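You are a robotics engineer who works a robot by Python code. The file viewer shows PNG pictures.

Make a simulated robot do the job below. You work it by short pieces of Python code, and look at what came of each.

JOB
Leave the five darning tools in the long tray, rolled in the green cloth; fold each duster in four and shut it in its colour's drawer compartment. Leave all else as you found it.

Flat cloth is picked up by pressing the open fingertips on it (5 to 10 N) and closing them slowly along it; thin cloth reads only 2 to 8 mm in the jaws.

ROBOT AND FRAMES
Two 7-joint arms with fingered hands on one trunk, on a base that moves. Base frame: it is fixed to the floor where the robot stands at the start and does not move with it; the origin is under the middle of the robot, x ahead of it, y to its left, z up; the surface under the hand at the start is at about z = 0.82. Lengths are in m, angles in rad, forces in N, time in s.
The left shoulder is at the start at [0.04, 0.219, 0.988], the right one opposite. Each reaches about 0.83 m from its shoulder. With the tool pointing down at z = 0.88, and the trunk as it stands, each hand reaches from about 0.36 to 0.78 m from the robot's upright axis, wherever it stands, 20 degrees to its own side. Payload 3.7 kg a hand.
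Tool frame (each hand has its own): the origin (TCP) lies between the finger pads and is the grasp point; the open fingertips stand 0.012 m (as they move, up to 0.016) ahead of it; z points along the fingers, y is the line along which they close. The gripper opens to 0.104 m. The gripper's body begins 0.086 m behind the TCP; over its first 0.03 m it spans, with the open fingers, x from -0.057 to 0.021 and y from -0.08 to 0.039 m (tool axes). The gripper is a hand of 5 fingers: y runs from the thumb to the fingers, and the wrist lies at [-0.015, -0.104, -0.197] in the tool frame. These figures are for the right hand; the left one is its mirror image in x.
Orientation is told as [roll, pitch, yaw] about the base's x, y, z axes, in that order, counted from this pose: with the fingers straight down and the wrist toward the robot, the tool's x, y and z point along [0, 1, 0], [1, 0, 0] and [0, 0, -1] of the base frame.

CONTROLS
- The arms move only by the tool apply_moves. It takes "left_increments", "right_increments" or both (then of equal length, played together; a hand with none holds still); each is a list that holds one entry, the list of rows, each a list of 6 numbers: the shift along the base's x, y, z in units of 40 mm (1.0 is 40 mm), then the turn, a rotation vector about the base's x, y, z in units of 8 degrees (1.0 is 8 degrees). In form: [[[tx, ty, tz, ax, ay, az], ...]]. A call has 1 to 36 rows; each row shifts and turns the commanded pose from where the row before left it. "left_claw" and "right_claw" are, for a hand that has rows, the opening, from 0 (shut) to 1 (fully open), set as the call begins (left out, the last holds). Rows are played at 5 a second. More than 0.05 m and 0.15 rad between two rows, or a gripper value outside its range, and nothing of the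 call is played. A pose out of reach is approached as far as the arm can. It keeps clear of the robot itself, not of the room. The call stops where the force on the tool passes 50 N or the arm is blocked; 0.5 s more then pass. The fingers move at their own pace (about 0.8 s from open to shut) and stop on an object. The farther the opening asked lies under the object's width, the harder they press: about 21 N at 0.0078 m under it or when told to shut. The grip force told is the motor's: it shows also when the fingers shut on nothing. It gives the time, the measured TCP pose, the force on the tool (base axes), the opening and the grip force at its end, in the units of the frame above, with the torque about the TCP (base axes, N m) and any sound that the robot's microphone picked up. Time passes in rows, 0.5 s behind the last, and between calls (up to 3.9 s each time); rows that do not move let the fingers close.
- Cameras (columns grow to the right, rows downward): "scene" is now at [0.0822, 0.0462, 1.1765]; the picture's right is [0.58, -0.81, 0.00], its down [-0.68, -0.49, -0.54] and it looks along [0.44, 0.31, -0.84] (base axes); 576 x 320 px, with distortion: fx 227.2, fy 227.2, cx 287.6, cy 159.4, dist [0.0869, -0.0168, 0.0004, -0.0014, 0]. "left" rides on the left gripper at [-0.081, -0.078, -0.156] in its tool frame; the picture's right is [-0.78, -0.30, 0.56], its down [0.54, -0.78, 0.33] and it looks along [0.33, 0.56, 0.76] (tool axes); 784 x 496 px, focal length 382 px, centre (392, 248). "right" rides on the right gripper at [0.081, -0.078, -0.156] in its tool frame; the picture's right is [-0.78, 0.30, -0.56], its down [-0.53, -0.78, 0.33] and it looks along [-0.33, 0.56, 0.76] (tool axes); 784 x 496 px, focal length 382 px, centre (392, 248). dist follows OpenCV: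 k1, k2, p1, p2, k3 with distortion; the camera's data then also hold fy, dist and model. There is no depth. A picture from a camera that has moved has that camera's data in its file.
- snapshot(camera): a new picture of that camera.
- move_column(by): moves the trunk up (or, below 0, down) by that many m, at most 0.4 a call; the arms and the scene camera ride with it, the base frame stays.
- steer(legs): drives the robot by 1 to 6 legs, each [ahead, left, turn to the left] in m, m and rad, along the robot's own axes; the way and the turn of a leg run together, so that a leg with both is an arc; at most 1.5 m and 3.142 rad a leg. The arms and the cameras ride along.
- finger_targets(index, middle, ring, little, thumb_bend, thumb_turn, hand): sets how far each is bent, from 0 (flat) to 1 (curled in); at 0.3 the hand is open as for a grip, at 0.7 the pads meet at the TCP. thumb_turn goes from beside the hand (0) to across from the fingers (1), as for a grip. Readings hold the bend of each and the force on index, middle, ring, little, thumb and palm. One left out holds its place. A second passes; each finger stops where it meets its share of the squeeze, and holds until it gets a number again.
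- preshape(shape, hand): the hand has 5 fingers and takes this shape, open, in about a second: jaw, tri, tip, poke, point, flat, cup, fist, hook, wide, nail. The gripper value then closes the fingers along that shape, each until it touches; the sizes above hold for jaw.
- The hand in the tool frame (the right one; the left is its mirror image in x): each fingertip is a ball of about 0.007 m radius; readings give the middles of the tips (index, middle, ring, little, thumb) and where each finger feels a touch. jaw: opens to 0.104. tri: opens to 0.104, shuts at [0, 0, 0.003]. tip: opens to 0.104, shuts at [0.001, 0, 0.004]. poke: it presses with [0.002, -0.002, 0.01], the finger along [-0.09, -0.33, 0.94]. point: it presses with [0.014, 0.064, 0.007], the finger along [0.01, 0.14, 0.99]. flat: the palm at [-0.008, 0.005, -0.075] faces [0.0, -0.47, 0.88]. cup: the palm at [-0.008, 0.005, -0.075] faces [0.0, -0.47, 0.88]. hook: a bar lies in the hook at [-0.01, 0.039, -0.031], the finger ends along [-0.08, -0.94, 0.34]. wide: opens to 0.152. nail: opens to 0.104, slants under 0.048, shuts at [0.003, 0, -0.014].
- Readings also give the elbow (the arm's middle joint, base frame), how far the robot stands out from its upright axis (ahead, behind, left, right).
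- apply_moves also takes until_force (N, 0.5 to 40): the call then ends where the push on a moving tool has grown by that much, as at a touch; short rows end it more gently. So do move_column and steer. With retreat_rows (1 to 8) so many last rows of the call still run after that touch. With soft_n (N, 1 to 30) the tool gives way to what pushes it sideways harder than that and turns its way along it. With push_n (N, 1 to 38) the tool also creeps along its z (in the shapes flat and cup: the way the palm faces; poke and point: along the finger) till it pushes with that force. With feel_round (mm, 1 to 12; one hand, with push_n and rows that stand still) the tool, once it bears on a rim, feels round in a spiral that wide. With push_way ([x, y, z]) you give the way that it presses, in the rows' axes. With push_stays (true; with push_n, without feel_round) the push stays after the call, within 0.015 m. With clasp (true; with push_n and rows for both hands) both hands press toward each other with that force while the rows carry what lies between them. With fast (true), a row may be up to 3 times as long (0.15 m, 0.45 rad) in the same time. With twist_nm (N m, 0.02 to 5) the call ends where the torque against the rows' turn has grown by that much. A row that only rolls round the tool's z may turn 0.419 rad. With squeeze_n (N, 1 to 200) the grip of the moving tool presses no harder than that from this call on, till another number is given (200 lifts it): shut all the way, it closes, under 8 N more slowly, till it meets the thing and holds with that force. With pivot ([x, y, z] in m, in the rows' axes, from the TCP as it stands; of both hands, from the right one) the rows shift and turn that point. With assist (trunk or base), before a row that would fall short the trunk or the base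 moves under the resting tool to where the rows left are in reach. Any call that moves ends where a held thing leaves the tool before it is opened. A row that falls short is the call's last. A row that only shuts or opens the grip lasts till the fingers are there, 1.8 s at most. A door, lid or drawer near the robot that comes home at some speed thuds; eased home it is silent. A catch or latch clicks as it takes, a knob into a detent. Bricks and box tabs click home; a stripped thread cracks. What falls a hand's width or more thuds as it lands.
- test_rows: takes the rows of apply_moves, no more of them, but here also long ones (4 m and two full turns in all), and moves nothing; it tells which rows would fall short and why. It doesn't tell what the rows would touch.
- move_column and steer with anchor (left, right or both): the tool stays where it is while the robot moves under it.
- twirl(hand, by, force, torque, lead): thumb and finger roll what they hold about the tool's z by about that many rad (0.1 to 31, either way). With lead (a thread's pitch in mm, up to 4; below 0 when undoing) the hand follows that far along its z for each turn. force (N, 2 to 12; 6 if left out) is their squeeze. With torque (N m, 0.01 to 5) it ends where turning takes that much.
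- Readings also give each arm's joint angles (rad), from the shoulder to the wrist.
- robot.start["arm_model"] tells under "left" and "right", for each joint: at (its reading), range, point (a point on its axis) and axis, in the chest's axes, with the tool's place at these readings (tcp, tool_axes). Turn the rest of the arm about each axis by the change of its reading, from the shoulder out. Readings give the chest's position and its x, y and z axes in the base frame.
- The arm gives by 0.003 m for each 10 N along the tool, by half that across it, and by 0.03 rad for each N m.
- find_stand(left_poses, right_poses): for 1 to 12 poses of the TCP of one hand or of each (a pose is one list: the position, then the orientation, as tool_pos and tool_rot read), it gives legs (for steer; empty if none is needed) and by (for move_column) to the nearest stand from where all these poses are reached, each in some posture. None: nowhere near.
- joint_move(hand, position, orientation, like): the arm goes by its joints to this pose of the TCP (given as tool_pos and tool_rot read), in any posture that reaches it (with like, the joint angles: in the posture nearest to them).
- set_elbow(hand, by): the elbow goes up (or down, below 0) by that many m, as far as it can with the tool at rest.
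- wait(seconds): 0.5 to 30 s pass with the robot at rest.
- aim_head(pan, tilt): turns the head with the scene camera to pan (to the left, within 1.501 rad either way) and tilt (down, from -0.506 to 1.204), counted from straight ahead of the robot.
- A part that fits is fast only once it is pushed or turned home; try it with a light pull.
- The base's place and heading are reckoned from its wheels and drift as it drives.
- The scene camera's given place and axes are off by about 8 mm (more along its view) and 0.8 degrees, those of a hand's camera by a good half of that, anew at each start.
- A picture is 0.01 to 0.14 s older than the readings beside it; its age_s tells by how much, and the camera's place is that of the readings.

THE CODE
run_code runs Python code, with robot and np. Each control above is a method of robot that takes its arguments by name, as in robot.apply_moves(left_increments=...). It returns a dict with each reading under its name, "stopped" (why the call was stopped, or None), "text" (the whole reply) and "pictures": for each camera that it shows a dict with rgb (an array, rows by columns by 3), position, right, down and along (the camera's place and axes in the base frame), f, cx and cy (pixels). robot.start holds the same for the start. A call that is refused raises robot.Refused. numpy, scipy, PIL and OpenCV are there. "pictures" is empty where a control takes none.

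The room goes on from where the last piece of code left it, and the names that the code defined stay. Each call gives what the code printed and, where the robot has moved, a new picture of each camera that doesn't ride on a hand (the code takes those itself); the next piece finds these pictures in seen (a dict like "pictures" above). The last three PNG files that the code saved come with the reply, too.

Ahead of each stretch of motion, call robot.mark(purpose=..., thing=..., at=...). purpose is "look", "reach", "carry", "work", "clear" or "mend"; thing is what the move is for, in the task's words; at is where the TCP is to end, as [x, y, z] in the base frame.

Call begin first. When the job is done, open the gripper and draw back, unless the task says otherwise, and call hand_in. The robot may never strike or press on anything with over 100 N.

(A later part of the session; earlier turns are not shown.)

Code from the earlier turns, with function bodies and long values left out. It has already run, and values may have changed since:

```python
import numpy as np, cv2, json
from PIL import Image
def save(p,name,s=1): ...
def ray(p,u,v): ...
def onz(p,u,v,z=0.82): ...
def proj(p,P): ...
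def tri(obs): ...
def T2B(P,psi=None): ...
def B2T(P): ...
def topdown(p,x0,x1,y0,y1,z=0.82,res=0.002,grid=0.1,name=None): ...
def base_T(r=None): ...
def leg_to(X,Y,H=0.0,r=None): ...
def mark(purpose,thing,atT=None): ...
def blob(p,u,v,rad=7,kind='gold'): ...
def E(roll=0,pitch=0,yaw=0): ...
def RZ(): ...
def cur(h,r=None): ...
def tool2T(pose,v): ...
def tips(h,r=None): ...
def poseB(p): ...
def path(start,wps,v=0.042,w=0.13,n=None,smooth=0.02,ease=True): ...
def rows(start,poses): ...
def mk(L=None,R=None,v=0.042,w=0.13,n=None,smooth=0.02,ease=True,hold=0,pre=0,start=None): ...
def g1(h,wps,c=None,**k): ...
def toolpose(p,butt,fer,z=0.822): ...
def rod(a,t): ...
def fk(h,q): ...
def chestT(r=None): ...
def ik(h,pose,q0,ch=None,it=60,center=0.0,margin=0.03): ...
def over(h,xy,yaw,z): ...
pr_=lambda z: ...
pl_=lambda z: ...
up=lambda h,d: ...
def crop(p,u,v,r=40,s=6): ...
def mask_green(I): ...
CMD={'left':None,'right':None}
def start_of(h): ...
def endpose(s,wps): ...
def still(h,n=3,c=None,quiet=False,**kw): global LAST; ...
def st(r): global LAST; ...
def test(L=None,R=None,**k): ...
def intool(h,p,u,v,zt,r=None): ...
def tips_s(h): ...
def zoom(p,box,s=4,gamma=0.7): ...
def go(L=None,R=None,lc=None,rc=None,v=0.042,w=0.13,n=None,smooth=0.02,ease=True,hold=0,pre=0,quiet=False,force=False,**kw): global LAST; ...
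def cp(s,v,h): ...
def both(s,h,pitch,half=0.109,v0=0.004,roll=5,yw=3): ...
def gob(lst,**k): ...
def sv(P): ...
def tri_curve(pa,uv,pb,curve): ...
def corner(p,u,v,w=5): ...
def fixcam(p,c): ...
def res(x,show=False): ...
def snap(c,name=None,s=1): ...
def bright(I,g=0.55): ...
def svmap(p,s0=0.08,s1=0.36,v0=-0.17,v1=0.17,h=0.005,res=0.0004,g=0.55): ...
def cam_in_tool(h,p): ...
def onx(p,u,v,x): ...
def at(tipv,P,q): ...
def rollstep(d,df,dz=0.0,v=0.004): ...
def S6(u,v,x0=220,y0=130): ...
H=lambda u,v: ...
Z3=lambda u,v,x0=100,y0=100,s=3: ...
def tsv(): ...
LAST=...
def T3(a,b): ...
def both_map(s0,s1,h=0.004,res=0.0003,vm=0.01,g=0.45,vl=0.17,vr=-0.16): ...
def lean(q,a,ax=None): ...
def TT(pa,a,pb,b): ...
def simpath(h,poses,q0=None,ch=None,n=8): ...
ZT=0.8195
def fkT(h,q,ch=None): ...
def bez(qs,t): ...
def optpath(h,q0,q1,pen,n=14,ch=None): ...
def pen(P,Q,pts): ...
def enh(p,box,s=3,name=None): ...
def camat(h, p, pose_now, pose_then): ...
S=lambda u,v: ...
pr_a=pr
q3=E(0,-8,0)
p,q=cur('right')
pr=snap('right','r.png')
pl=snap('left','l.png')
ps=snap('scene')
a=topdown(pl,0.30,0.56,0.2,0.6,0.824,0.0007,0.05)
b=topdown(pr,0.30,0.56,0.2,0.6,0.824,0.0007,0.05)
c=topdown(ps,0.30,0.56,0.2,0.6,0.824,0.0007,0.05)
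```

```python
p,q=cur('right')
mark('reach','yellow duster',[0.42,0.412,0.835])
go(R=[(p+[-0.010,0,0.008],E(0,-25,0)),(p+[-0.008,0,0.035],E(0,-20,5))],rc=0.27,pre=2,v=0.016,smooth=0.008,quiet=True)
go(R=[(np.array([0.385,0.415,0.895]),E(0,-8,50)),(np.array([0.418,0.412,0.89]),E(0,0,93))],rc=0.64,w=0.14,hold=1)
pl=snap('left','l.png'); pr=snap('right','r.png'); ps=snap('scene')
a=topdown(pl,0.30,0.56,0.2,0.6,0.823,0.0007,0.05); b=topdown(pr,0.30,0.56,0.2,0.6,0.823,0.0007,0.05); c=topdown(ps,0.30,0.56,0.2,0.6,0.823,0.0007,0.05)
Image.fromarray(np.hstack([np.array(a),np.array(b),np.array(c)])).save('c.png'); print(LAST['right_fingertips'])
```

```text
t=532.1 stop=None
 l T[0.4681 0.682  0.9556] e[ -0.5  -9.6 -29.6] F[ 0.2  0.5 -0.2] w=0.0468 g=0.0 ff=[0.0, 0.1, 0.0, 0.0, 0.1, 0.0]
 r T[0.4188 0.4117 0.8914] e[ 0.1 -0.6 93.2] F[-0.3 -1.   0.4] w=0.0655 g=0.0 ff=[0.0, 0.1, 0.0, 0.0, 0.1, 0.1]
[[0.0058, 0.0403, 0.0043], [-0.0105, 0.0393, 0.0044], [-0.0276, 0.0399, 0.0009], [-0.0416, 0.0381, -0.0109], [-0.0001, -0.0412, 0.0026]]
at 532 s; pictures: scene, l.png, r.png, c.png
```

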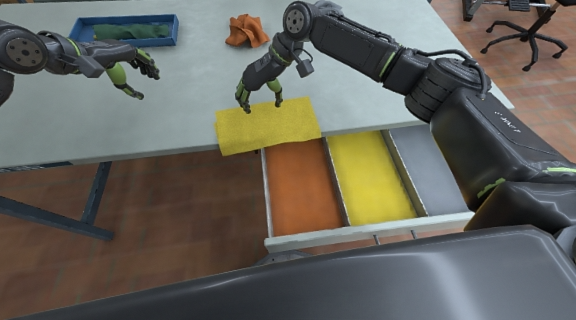

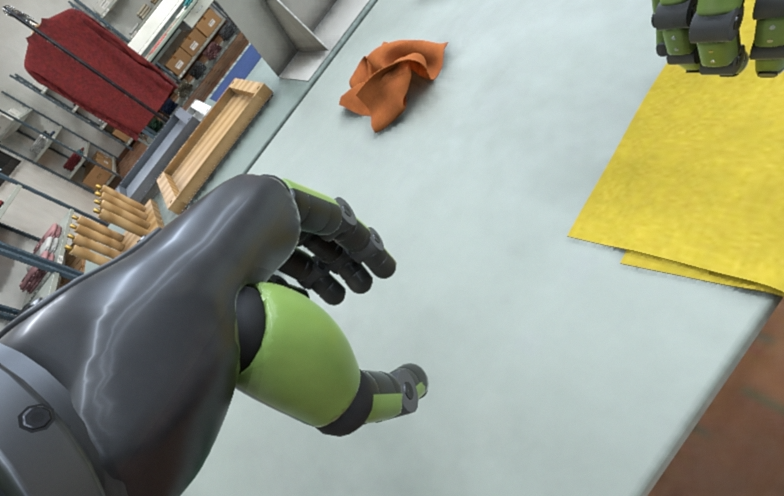

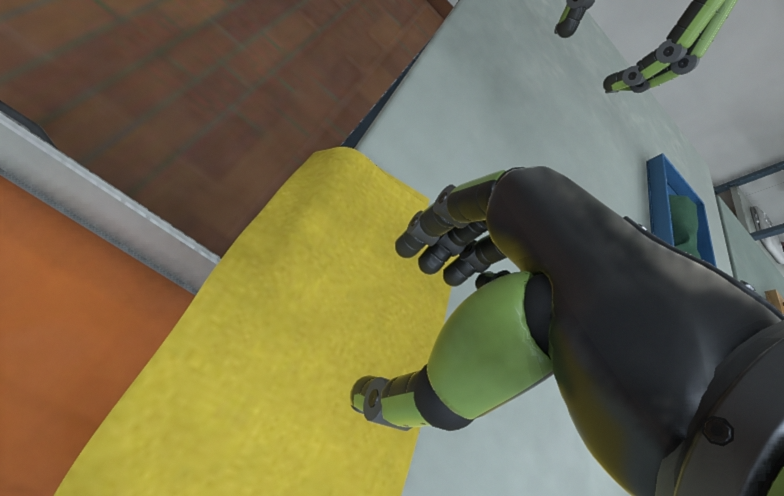

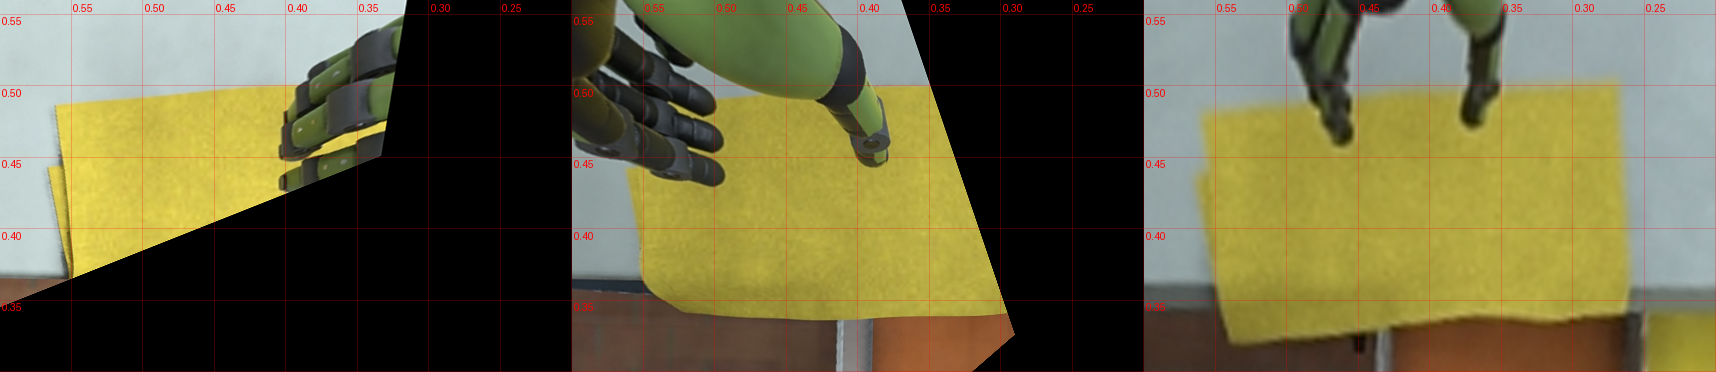

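```python
q2=E(0,0,93.5); P=np.array([0.410,0.4095,ZT+0.017])
CMD['right']=None
go(R=[(P,E(0,-0.6,93.5))],v=0.02,quiet=True)
mark('work','yellow duster',P)
still('right',6,push_n=8)
still('right',12,c=0,push_n=7,squeeze_n=7.6)
pr=snap('right','a.png')
p,q=cur('right')
go(R=[(p+[0,0,0.045],q)],v=0.014,hold=1)
pl=snap('left','l.png'); pr=snap('right','r.png')
```

```text
t=535.3 stop=None
 l T[0.4677 0.6819 0.9559] e[ -0.5  -9.7 -29.6] F[0.  0.1 0.2] w=0.0468 g=0.1 ff=[0.0, 0.1, 0.0, 0.0, 0.1, 0.1]
 r T[0.4107 0.4095 0.8333] e[ 0.1 -0.3 93.6] F[-0.7 -0.4  6.9] w=0.0697 g=2.4 ff=[0.0, 0.0, 0.0, 0.0, 0.0, 0.0]
t=538.2 stop=None
 l T[0.4679 0.6819 0.9558] e[ -0.5  -9.6 -29.6] F[-0.1 -0.  -0. ] w=0.0468 g=0.1 ff=[0.1, 0.1, 0.0, 0.0, 0.0, 0.0]
 r T[0.4122 0.4094 0.8313] e[-0.1 -0.6 93.5] F[-0.3  0.4  6.4] w=0.0154 g=7.9 ff=[0.0, 0.1, 0.1, 0.0, 0.0, 0.1]
t=540.1 stop=None
 l T[0.4681 0.682  0.9556] e[ -0.5  -9.6 -29.6] F[-0.8  0.  -0.2] w=0.0468 g=0.1 ff=[0.1, 0.0, 0.1, 0.0, 0.1, 0.1]
 r T[0.4105 0.408  0.8719] e[ 0.1 -0.1 93.4] F[ 0.2 -0.3  0.6] w=0.0033 g=7.6 ff=[0.0, 0.0, 0.1, 0.0, 0.1, 0.0]
at 540 s; pictures: scene, a.png, l.png, r.png
```

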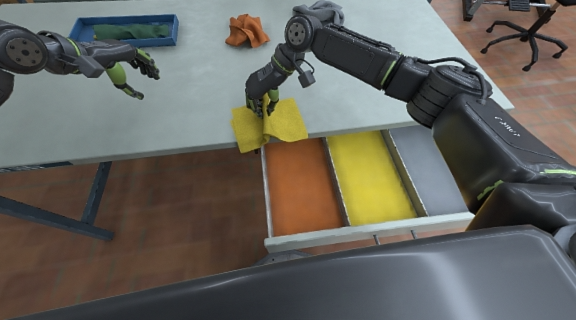

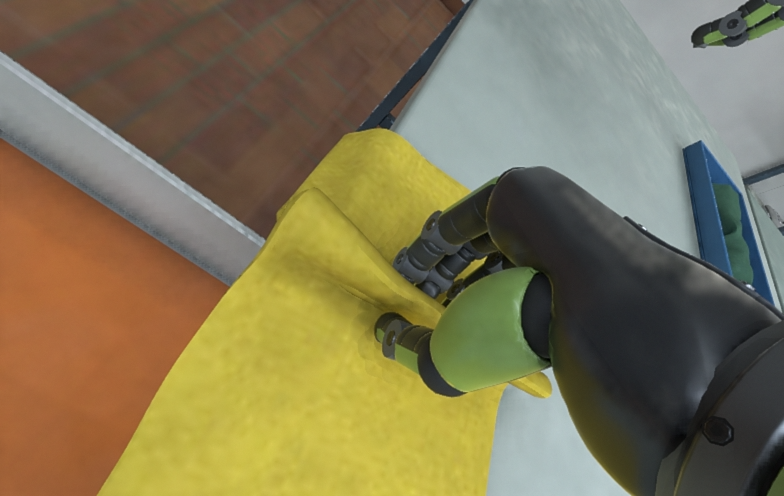

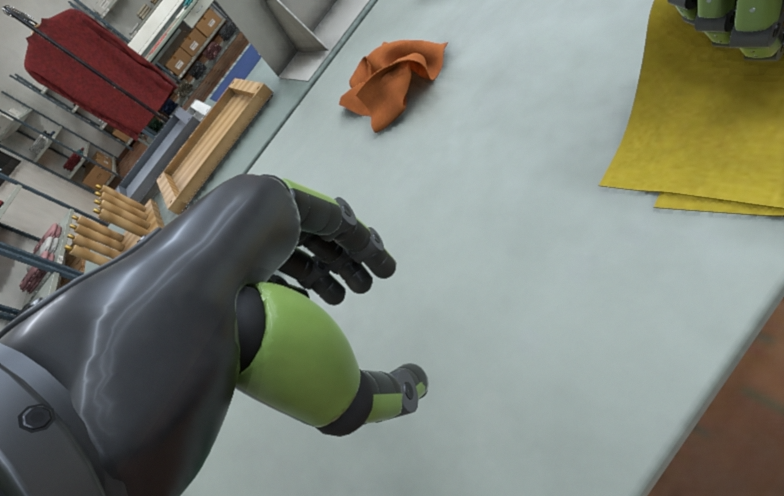

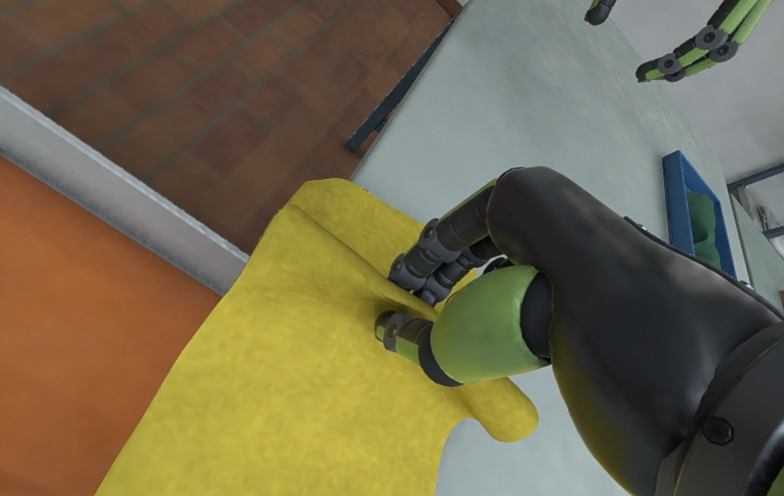

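```python
mark('work','yellow duster',[0.41,0.408,0.975])
go(R=[(np.array([0.408,0.408,0.972]),E(0,0,92))],v=0.02,hold=1)
pl=snap('left','l.png'); pr=snap('right','r.png'); ps=snap('scene'); zoom(ps,(200,20,340,160),6,0.8).save('a.png')
```

```text
t=542.2 stop=None
 l T[0.4682 0.6818 0.9556] e[ -0.5  -9.6 -29.6] F[ 0.2  0.  -0.1] w=0.0468 g=0.0 ff=[0.0, 0.0, 0.0, 0.1, 0.0, 0.0]
 r T[0.406  0.4076 0.9681] e[ 0.2  0.5 91.9] F[ 0.6 -0.2 -0.1] w=0.0031 g=7.7 ff=[0.0, 0.1, 0.0, 0.0, 0.0, 0.0]
at 543 s; pictures: scene, l.png, r.png, a.png
```

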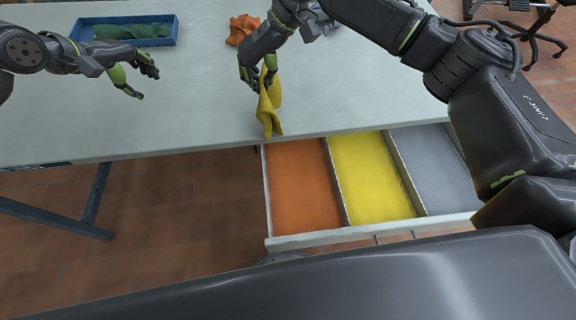

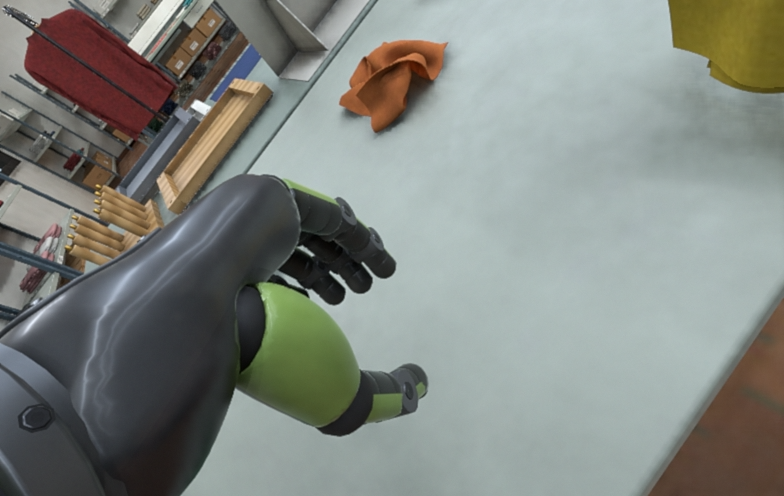

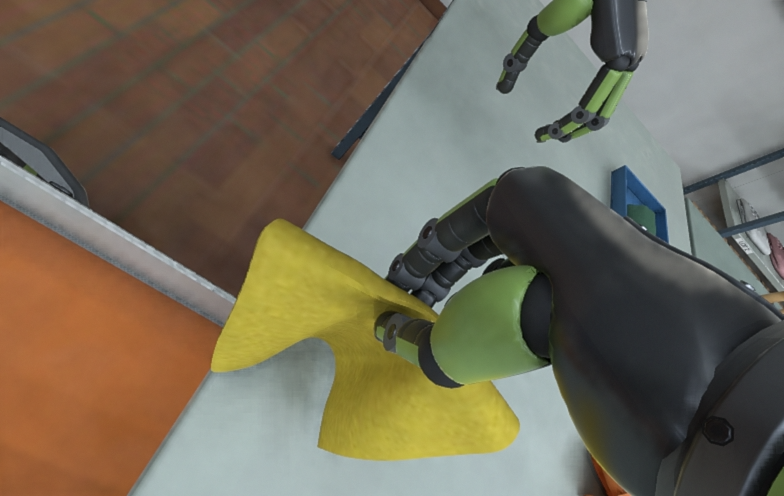

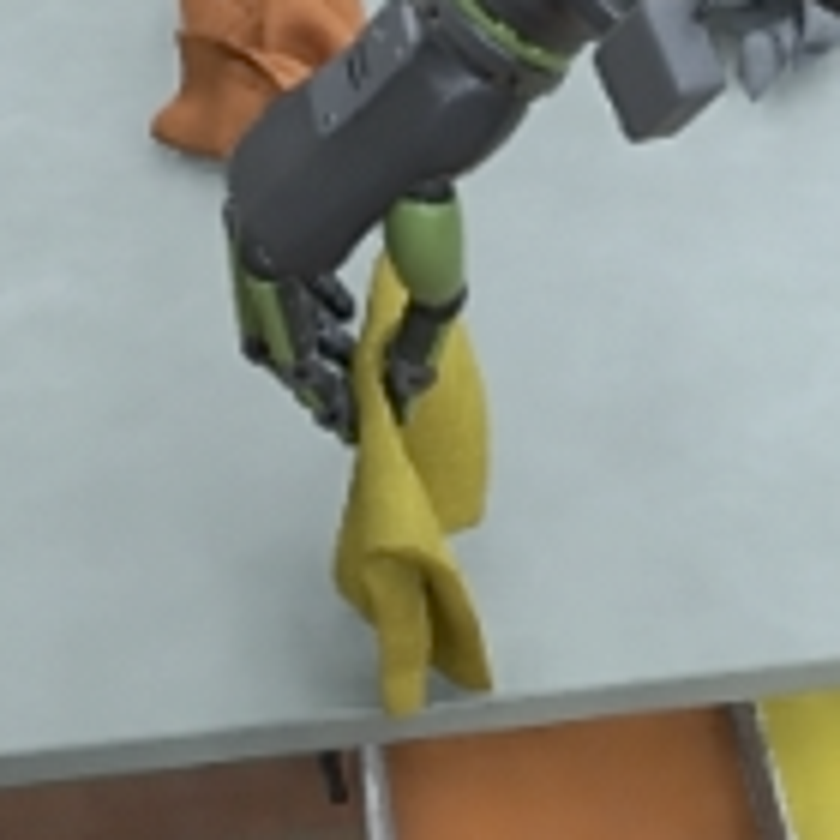

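```python
print('near R',TT(pr,(213,370),ps,(282,135)),'far R',TT(pr,(318,447),ps,(279.7,107.5)))
print('far L',TT(pl,(673,47),ps,(274,106)))
W1=[(np.array([0.30,0.375,0.958]),E(0,-6,91)),(np.array([0.242,0.33,0.905]),E(0,-18,90)),(np.array([0.238,0.275,0.822]),E(0,-32,90))]
W2=[(np.array([0.238,0.18,0.778]),E(0,-40,90)),(np.array([0.238,0.085,0.729]),E(0,-40,90))]
q=simpath('right',W1+W2)
print(robot.test_rows(**mk(None,W1+W2,0.03,0.13,None,0.02,True,0,0))['text'])
```

```text
near R (array([0.3622, 0.3703, 0.8244]), np.float64(0.0012)) far R (array([0.4582, 0.3594, 0.8292]), np.float64(0.006))
far L (array([0.4964, 0.3774, 0.8158]), np.float64(0.0104))
[0.3   0.375 0.958] [ 1.2   0.73 -1.18  1.89  1.72 -1.13 -0.55] 0.0 elbow [0.17 0.01 1.09]
[0.242 0.33  0.905] [ 0.85  1.03 -1.08  2.07  1.86 -0.87 -0.86] 0.0 elbow [ 0.07 -0.06  1.06]
[0.238 0.275 0.822] [ 0.37  1.03 -0.81  1.77  2.27 -0.95 -1.59] 0.0 elbow [ 0.01 -0.06  1.01]
[0.238 0.18  0.778] [ 0.14  0.88 -0.41  1.35  2.3  -1.42 -1.86] 0.0 elbow [-0.02 -0.04  0.97]
[0.238 0.085 0.729] [ 0.31  0.78 -0.35  0.78  2.15 -1.79 -2.12] 0.0 elbow [ 0.02 -0.01  0.95]
every row is in reach
right fingertips at the last pose, as now bent (base frame): [[0.173, 0.179, 0.73], [0.19, 0.185, 0.73], [0.207, 0.188, 0.73], [0.223, 0.186, 0.74], [0.184, 0.169, 0.722]]
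at 544 s; pictures: scene
```

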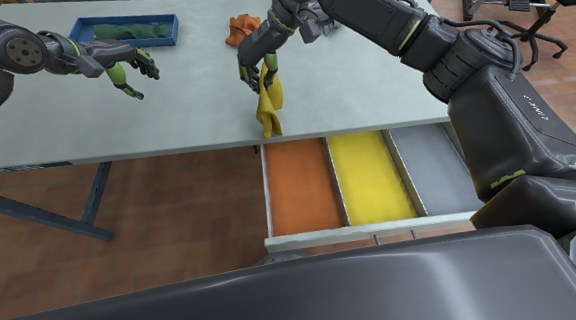

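```python
W1=[(np.array([0.31,0.385,0.975]),E(0,-6,91)),(np.array([0.245,0.345,0.915]),E(0,-20,90)),(np.array([0.238,0.29,0.825]),E(0,-36,90))]
mark('carry','yellow duster',W2[-1][0])
go(R=W1,v=0.03)
pr=snap('right','r.png'); ps=snap('scene'); zoom(ps,(240,110,420,250),5,0.8).save('a.png'); print(LAST['right_joint angles'],B2T(LAST['right_elbow']))
```

```text
!! right off target by [-0.004  -0.002  -0.0056]
t=548.0 stop=None
 l T[0.4692 0.68   0.9555] e[ -0.3  -9.6 -29.6] F[-0.8 -1.2  0.8] w=0.0468 g=0.1 ff=[0.1, 0.0, 0.0, 0.0, 0.0, 0.1]
 r T[0.234  0.288  0.8194] e[ -0.1 -35.6  89.8] F[ 0.8 -0.4 -0.5] w=0.0024 g=7.5 ff=[0.1, 0.0, 0.0, 0.1, 0.0, 0.1]
[0.419, 1.031, -0.911, 1.759, 2.384, -0.901, -1.693] [ 0.0111 -0.0561  1.0123]
at 548 s; pictures: scene, r.png, a.png
```

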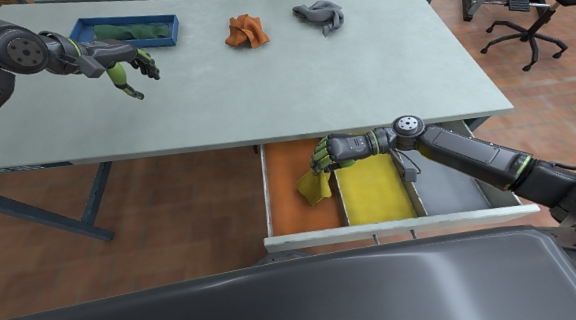

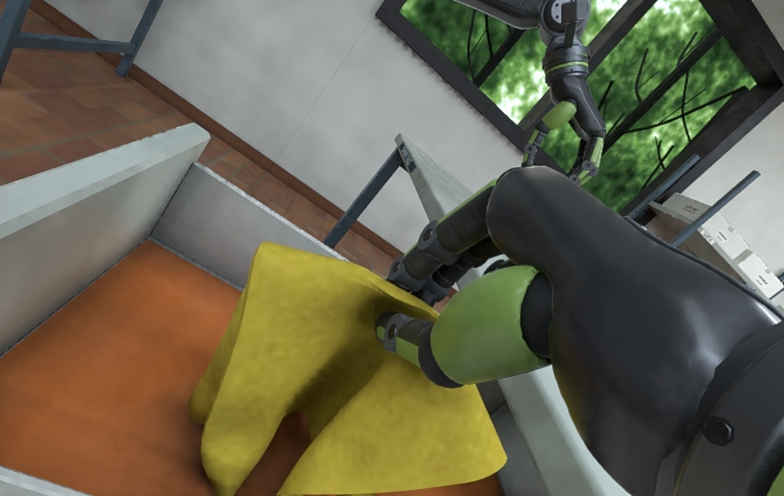

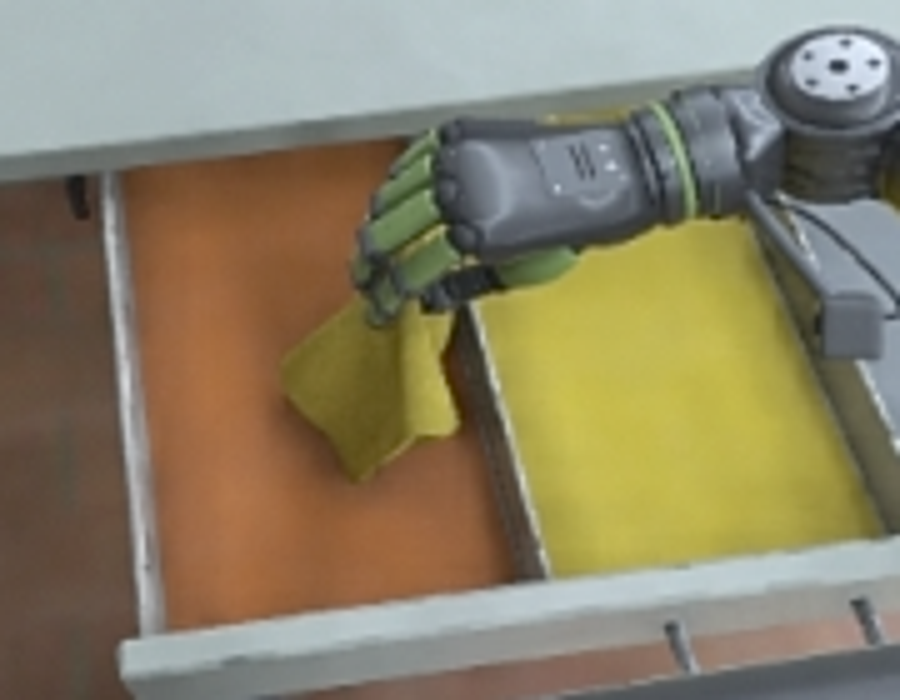

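```python
S=lambda u,v:(240+u/5-0.4,110+v/5-0.4)
print(tri_curve(pr,(40,482),ps,[S(472,305),S(546,575)]))
# vertical corner of drawer: top (195,162), bottom (150,237)
top=TT(pr,(209,136),ps,S(122,645)); print('panel top corner',top)
for z in(0.66,0.665,0.67): print(z,np.round(B2T(onz(pr,150,237,z)),3),np.round(B2T(onz(pr,0,354,z)),3),np.round(B2T(onz(pr,243,290,z)),3))
for z in(0.74,0.75,0.76,0.77,0.78): print(z,np.round(B2T(onz(pr,195,164,z)),3),np.round(B2T(onz(pr,330,252,z)),3))
```

```text
(array([0.1459, 0.2246, 0.7281]), 0.0001)
panel top corner (array([0.0964, 0.4511, 0.7841]), np.float64(0.0003))
0.66 [0.093 0.475 0.66 ] [0.088 0.314 0.66 ] [0.189 0.472 0.66 ]
0.665 [0.094 0.468 0.665] [0.089 0.31  0.665] [0.188 0.465 0.665]
0.67 [0.095 0.46  0.67 ] [0.09  0.306 0.67 ] [0.188 0.458 0.67 ]
0.74 [0.091 0.49  0.74 ] [0.238 0.487 0.74 ]
0.75 [0.095 0.468 0.75 ] [0.233 0.465 0.75 ]
0.76 [0.099 0.445 0.76 ] [0.227 0.442 0.76 ]
0.77 [0.103 0.423 0.77 ] [0.222 0.42  0.77 ]
0.78 [0.106 0.401 0.78 ] [0.217 0.398 0.78 ]
at 548 s; pictures: none, as the robot has not moved
```

```python
CMD['right']=None
W2=[(np.array([0.236,0.225,0.787]),E(0,-42,90)),(np.array([0.236,0.15,0.768]),E(0,-42,90)),(np.array([0.236,0.085,0.757]),E(0,-40,90))]
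go(R=W2,v=0.018)
pr=snap('right','r.png'); ps=snap('scene'); zoom(ps,(280,110,460,250),5,0.8).save('a.png')
```

```text
t=551.2 stop=None
 l T[0.4691 0.6795 0.9556] e[ -0.3  -9.6 -29.6] F[0.6 0.1 0.1] w=0.0468 g=0.0 ff=[0.0, 0.1, 0.0, 0.0, 0.1, 0.1]
 r T[0.2375 0.0848 0.7584] e[  0.3 -40.   90.1] F[ 0.3 -0.7  0.2] w=0.0024 g=7.9 ff=[0.1, 0.0, 0.0, 0.1, 0.0, 0.0]
at 551 s; pictures: scene, r.png, a.png
```

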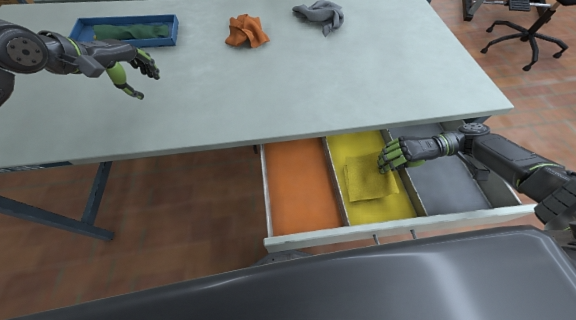

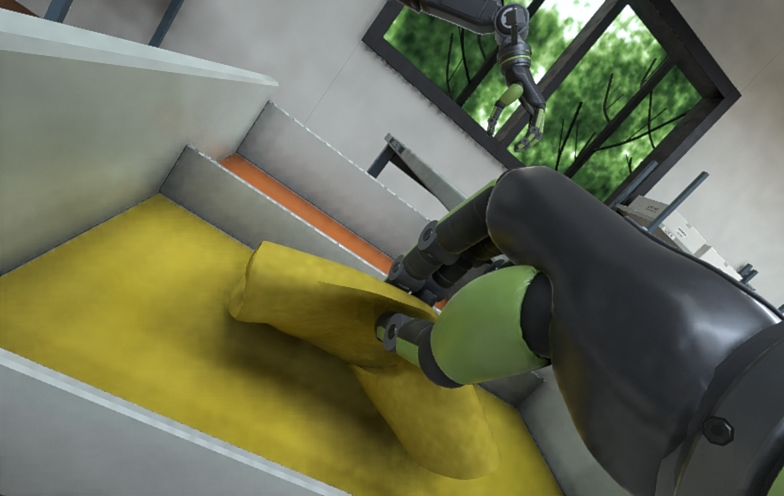

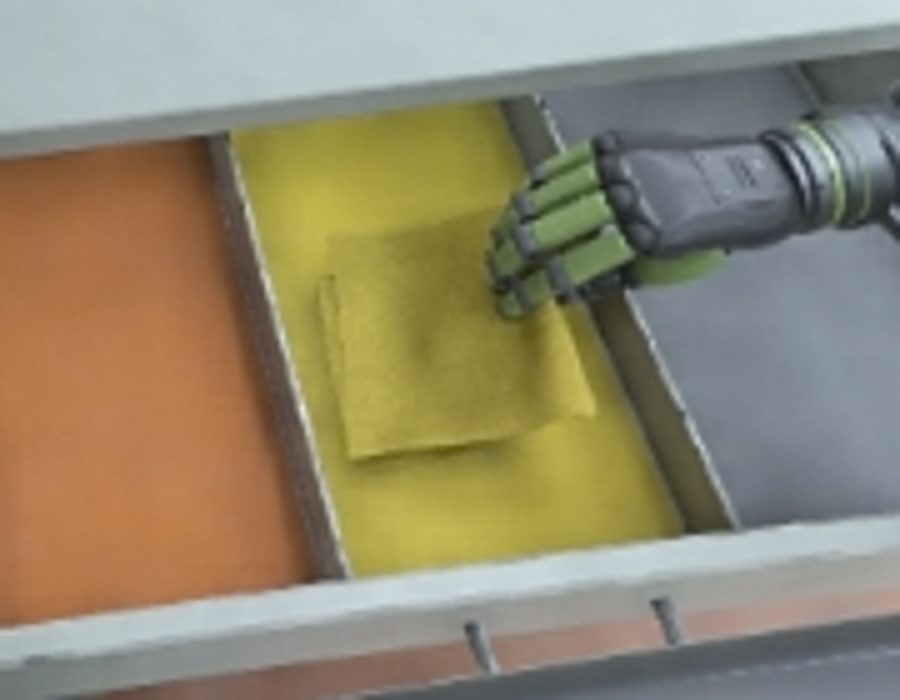

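```python
zoom(pr,(190,210,560,496),3,0.6).save('a.png')
topdown(ps,0.08,0.42,-0.03,0.26,0.686,0.0005,0.05,'b.png')
for uv in[(232,316),(270,325),(352,366),(430,465),(470,478),(497,465)]: print(uv,np.round(B2T(onz(pr,*uv,0.683)),3))
print(np.round(B2T(pr['position']),3))
```

```text
(232, 316) [0.178 0.131 0.683]
(270, 325) [0.201 0.141 0.683]
(352, 366) [0.266 0.143 0.683]
(430, 465) [0.324 0.088 0.683]
(470, 478) [0.361 0.093 0.683]
(497, 465) [0.401 0.117 0.683]
[ 0.154 -0.075  0.824]
at 551 s; pictures: a.png, b.png
```

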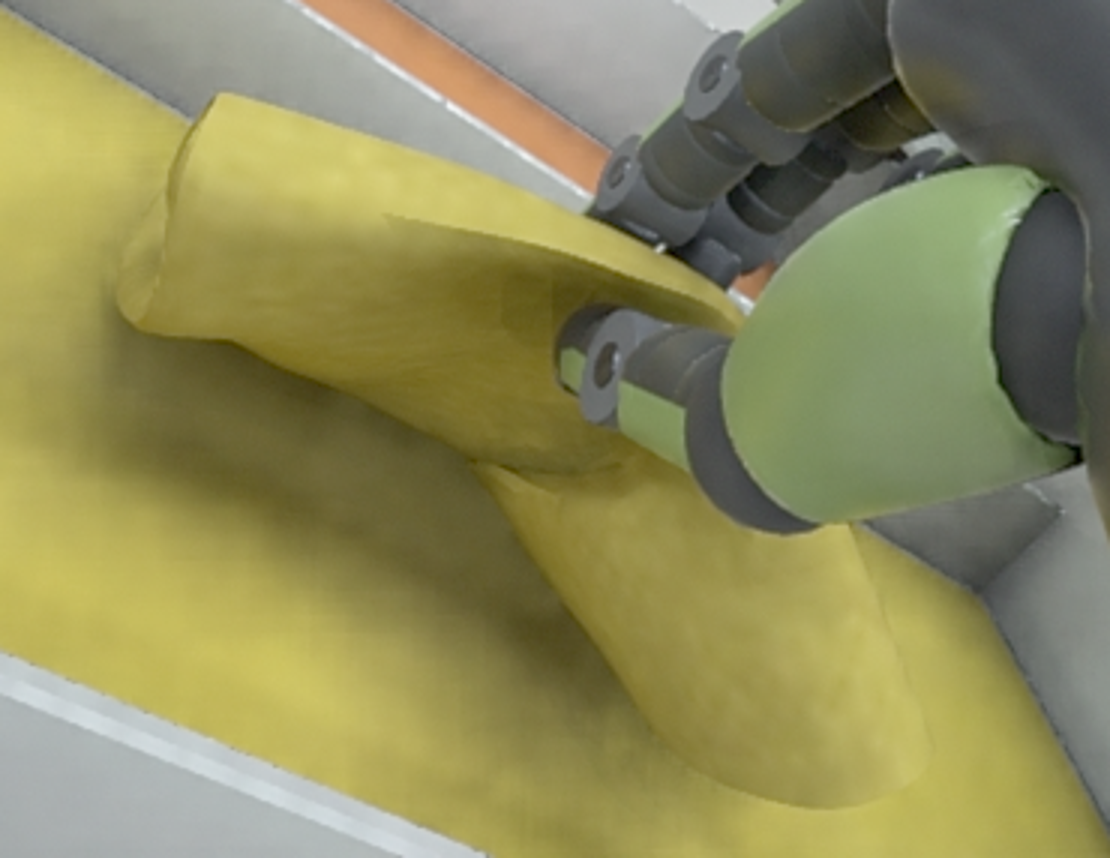

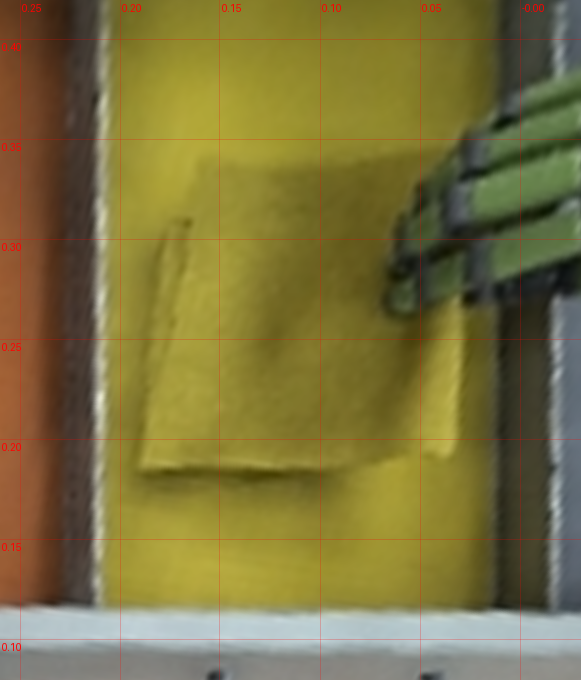

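```python
go(R=[(np.array([0.237,0.072,0.744]),E(0,-35,90))],v=0.01,quiet=True)
mark('clear','yellow duster',[0.237,0.03,0.85])
go(R=[(np.array([0.237,0.052,0.772]),E(0,-33,90)),(np.array([0.237,0.04,0.85]),E(0,-15,85))],rc=0.38,pre=3,v=0.02,hold=1)
pr=snap('right','r.png'); ps=snap('scene'); zoom(ps,(280,110,460,250),5,0.8).save('a.png')
```

```text
t=555.9 stop=None
 l T[0.4693 0.6794 0.9556] e[ -0.3  -9.6 -29.6] F[-0.3  0.3 -0.6] w=0.0468 g=0.0 ff=[0.0, 0.0, 0.1, 0.0, 0.0, 0.0]
 r T[0.2395 0.0405 0.8513] e[  0.1 -15.1  85.4] F[-0.  -0.8  0.3] w=0.0397 g=0.1 ff=[0.0, 0.0, 0.0, 0.0, 0.0, 0.0]
at 556 s; pictures: scene, r.png, a.png
```

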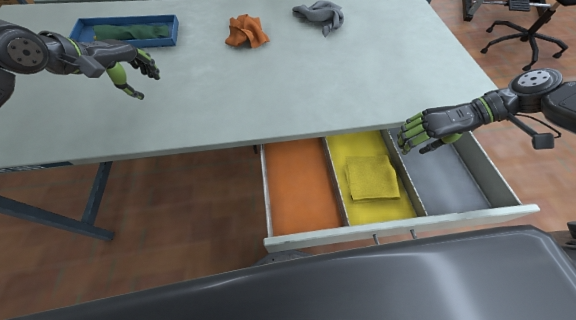

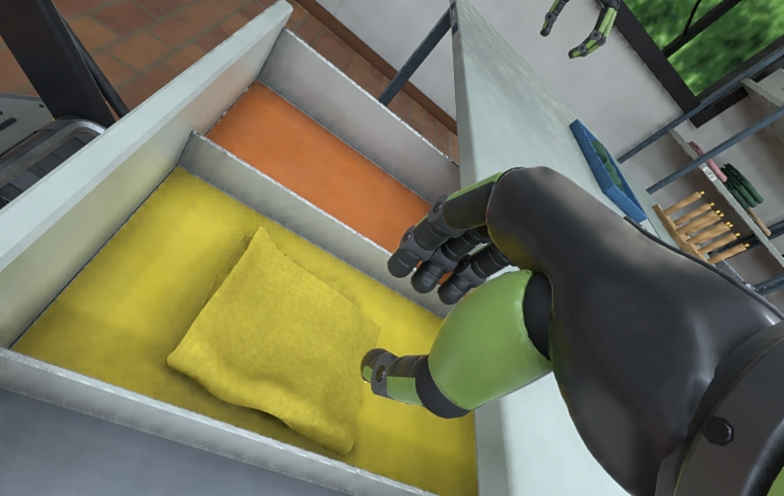

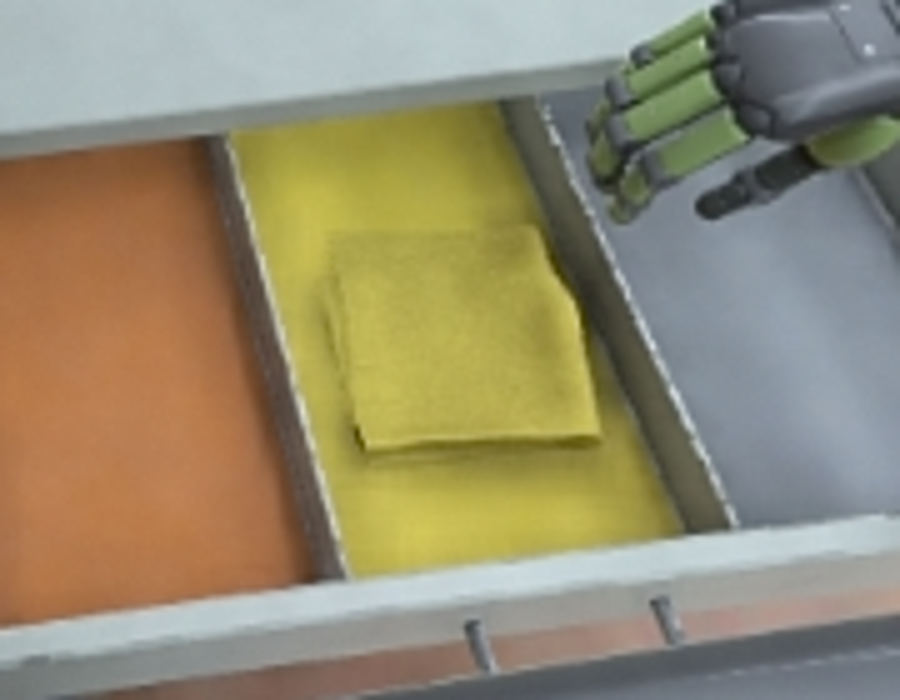

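```python
zoom(pr,(150,200,420,470),4,0.7).save('a.png')
a=topdown(pr,0.12,0.38,-0.02,0.24,0.69,0.0005,0.05); b=topdown(ps,0.12,0.38,-0.02,0.24,0.69,0.0005,0.05)
Image.fromarray(np.hstack([np.array(a),np.array(b)])).save('b.png')
S=lambda u,v:(280+u/5-0.4,110+v/5-0.4)
for n,a,b in[('top near hem corner',(261,226),(365,448)),('crease near',(166,358),(600,438)),('crease far',(352,452),(538,228)),('top far hem',(381,328),(330,236))]: print(n,TT(pr,a,ps,S(*b)))
```

```text
top near hem corner (array([0.1836, 0.185 , 0.704 ]), np.float64(0.0017))
crease near (array([0.1688, 0.0449, 0.7003]), np.float64(0.0047))
crease far (array([0.3195, 0.0255, 0.6958]), np.float64(0.0006))
top far hem (array([0.3414, 0.157 , 0.6827]), np.float64(0.0001))
at 556 s; pictures: a.png, b.png
```

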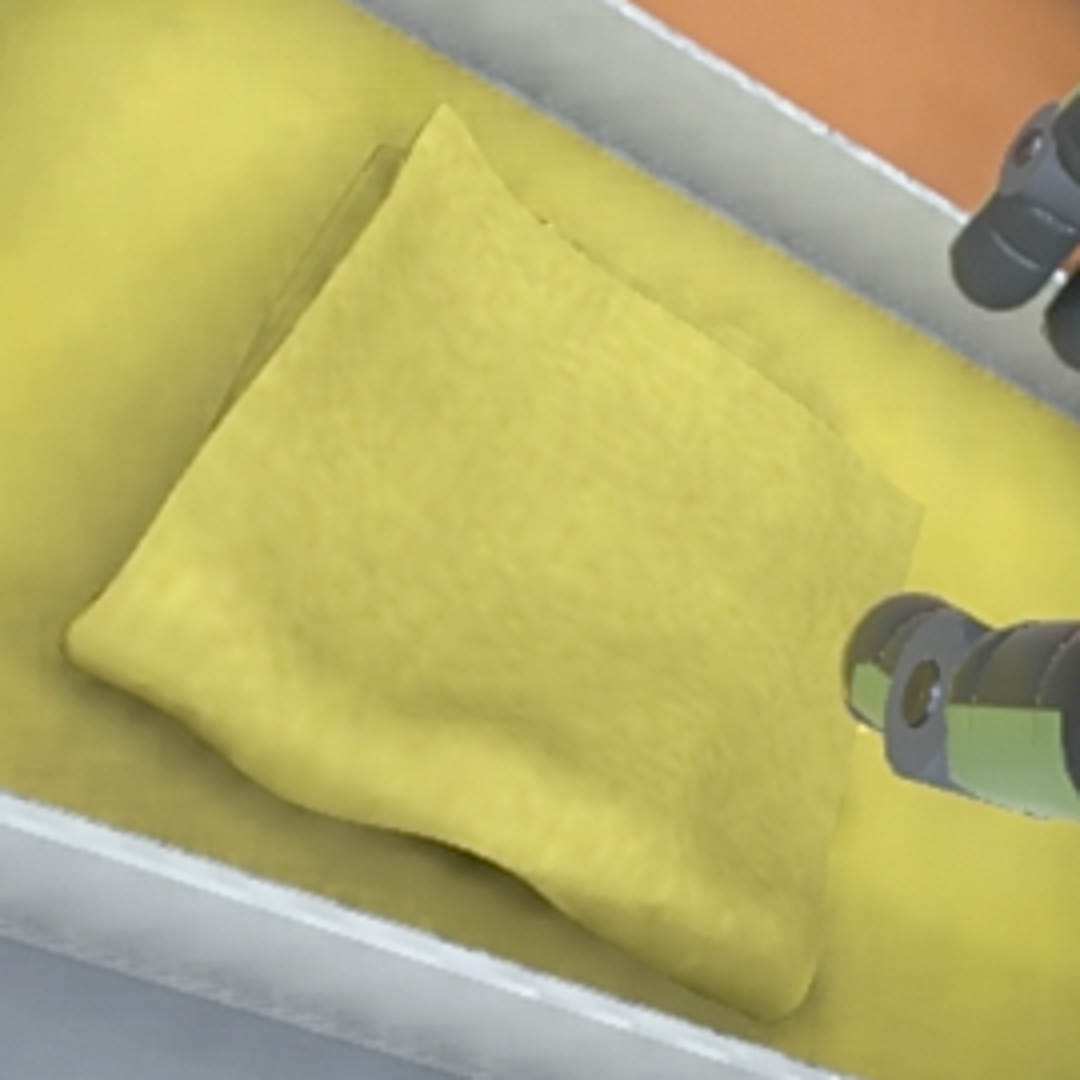

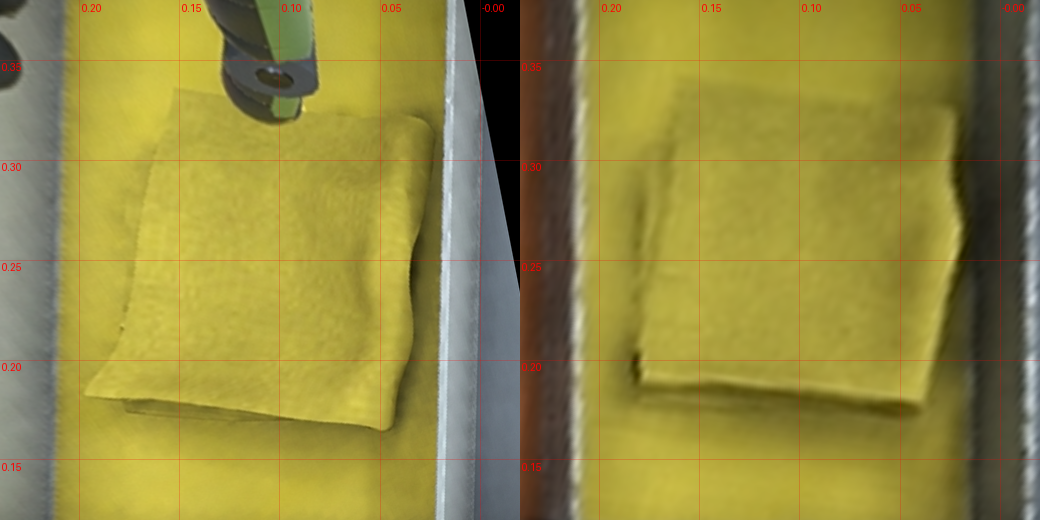

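```python
print(base_T(),chestT())
qs=[1.1,0.35,-0.98,1.17,0.61,-1.19,0.65]
for bx,by,H in[(0.18,0.64,0),(0.21,0.63,0),(0.2,0.63,0.15)]:
  for cz in(1.168,1.10):
    ch=np.array([bx,by,cz,H]); out=[]
    for P,qq in[([0.81,0.145,0.835],E(0,-1,-20)),([0.86,0.14,0.86],E(0,-10,-20)),([0.92,0.13,0.87],E(0,-25,-20)),([0.92,0.22,0.86],E(0,-15,-10)),([0.916,0.373,0.845],E(0,-10,0)),([0.81,0.35,0.835],E(0,0,45)),([0.5,0.1,0.85],E(0,-10,-30))]:
        q,e,pts=ik('right',(np.array(P),qq),qs,ch,it=80); out.append('%.3f/%.2f'%(e,q[3]))
    print(bx,by,H,cz,out)
zoom(pr,(0,0,200,220),4,0.6).save('a.png')
for uv in[(0,0),(45,98),(75,0),(115,125)]: print(uv,np.round(B2T(ray(pr,*uv)),3))
print(B2T(pr['position']))
```

```text
[-0.1109  0.4248  0.003 ] [-0.1106  0.4219  1.1687  0.003 ]
0.18 0.64 0 1.168 ['0.000/0.93', '0.000/0.79', '0.000/0.44', '0.000/0.56', '0.000/0.75', '0.000/0.91', '0.000/2.11']
0.18 0.64 0 1.1 ['0.000/1.03', '0.000/0.90', '0.000/0.67', '0.000/0.72', '0.000/0.88', '0.000/1.01', '0.000/2.20']
0.21 0.63 0 1.168 ['0.000/1.16', '0.000/1.05', '0.000/0.84', '0.000/0.90', '0.000/1.02', '0.000/1.14', '0.000/2.19']
0.21 0.63 0 1.1 ['0.000/1.24', '0.000/1.14', '0.000/0.97', '0.000/1.01', '0.000/1.12', '0.000/1.22', '0.000/2.28']
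0.2 0.63 0.15 1.168 ['0.000/1.26', '0.000/1.16', '0.000/0.98', '0.000/1.04', '0.000/1.17', '0.000/1.26', '0.000/2.19']
0.2 0.63 0.15 1.1 ['0.000/1.34', '0.000/1.24', '0.000/1.10', '0.000/1.14', '0.000/1.26', '0.000/1.34', '0.000/2.29']
(0, 0) [[ 0.148 -0.071  0.978]
 [-0.46   0.689 -0.56 ]]
(45, 98) [[ 0.148 -0.071  0.978]
 [-0.361  0.648 -0.67 ]]
(75, 0) [[ 0.148 -0.071  0.978]
 [-0.391  0.757 -0.524]]
(115, 125) [[ 0.148 -0.071  0.978]
 [-0.259  0.686 -0.68 ]]
[ 0.1476 -0.0714  0.9784]
at 556 s; pictures: a.png
```

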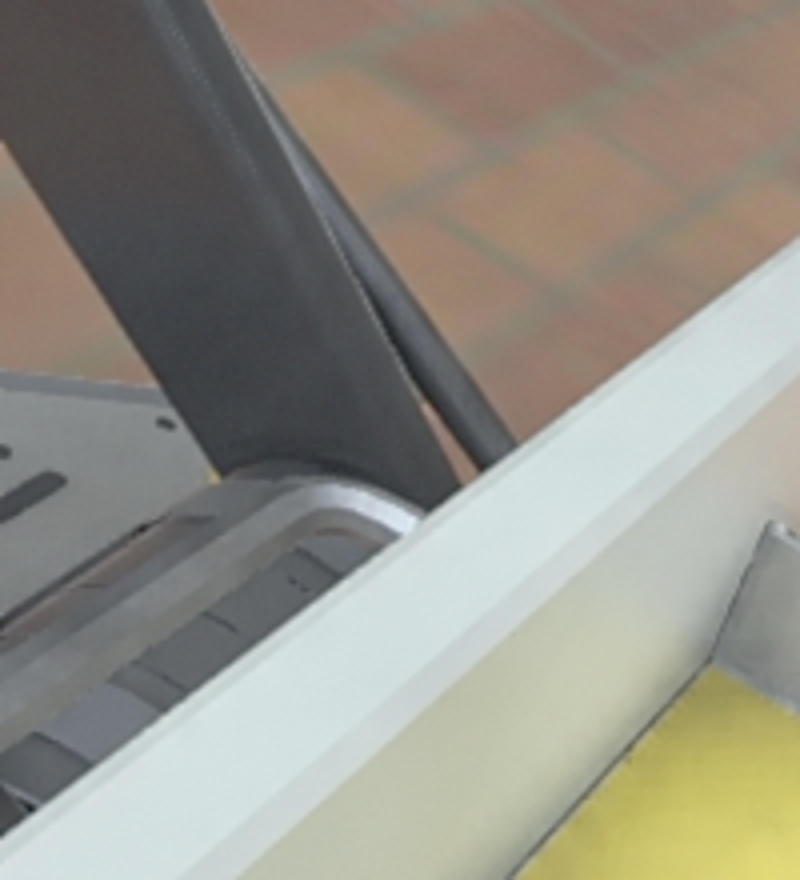

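```python
Rw=[(np.array([0.27,0.02,0.92]),E(0,-15,60)),(np.array([0.42,-0.015,0.975]),E(0,-15,-20))]
Lw=[(np.array([0.42,0.44,0.985]),E(0,-12,-45))]
simpath('right',Rw); simpath('left',Lw)
mark('reach','grey duster',[0.71,0.2,0.975])
go(L=Lw,R=Rw,v=0.045,w=0.145,lc=0.45,rc=0.45)
x,y,h=base_T()
l1=leg_to(-0.085,0.625)
print(l1)
l2=[0.265,0.012,0.0]
r=robot.steer(legs=[l1,l2]); st(r); CMD['left']=CMD['right']=None
print(base_T())
r=robot.aim_head(pan=-0.5,tilt=0.72); LAST=r
pl=snap('left','l.png'); pr=snap('right','r.png'); ps=snap('scene')
```

```text
[0.27 0.02 0.92] [ 0.34  1.69 -0.73  1.7   2.66 -0.88 -1.56] 0.0 elbow [-0.06 -0.12  1.2 ]
[ 0.42  -0.015  0.975] [-0.67  2.54 -0.33  1.92  2.83  0.44  0.02] 0.0704 elbow [0.1  0.02 1.36]
[0.42  0.44  0.985] [ 1.17  0.56 -1.08  1.8   1.01 -1.08  0.35] 0.0 elbow [0.19 0.79 1.07]
t=561.2 stop=None
 l T[0.4199 0.4407 0.9811] e[ -0.2 -11.5 -44.7] F[-0.8  0.9  0.7] w=0.0468 g=0.1 ff=[0.0, 0.1, 0.0, 0.0, 0.1, 0.1]
 r T[ 0.4219 -0.0164  0.9759] e[  0.2 -15.  -19.8] F[ 0.3 -1.6 -0.3] w=0.0462 g=0.0 ff=[0.1, 0.1, 0.0, 0.0, 0.1, 0.1]
[0.026210464171590123, 0.20016501883330515, -0.0030000000000000027]
t=565.1 stop=None
 l T[0.7168 0.6556 0.983 ] e[ -0.2 -11.5 -44.8] F[-0.4 -0.2 -0.1] w=0.0468 g=0.0 ff=[0.0, 0.0, 0.1, 0.1, 0.1, 0.1]
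 r T[0.7202 0.1967 0.9759] e[  0.2 -15.  -19.9] F[-0.2  0.4  0.4] w=0.0462 g=0.1 ff=[0.1, 0.0, 0.1, 0.0, 0.0, 0.0]
[0.1842 0.6344 0.003 ]
at 566 s; pictures: scene, l.png, r.png
```

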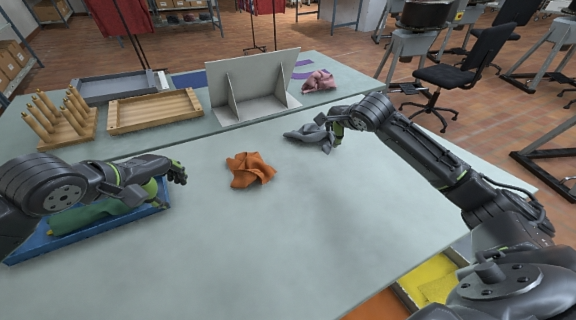

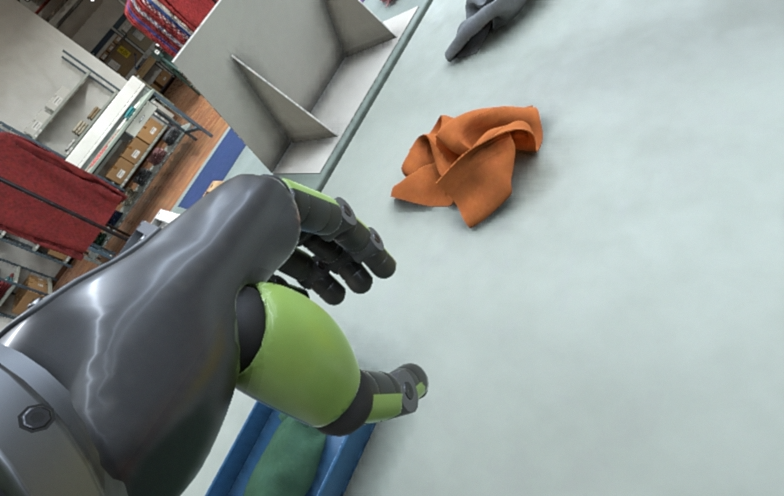

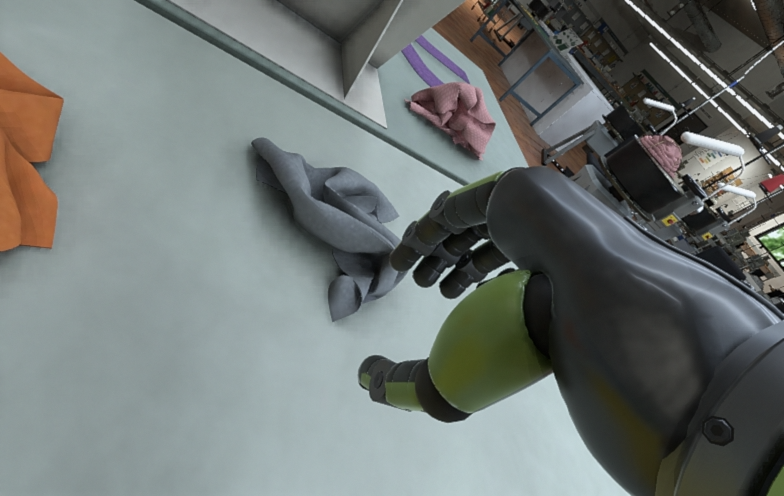

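```python
print(LAST['right_joint angles'],B2T(LAST['right_elbow']))
zoom(pr,(235,125,425,335),5,0.6).save('a.png'); zoom(pl,(380,90,560,240),6,0.8).save('b.png'); zoom(ps,(210,105,350,200),8,0.7).save('c.png')
```

```text
[0.429, 1.021, -0.159, 1.895, 0.576, -1.304, 0.693] [0.3163 0.1505 1.0233]
at 566 s; pictures: a.png, b.png, c.png
```

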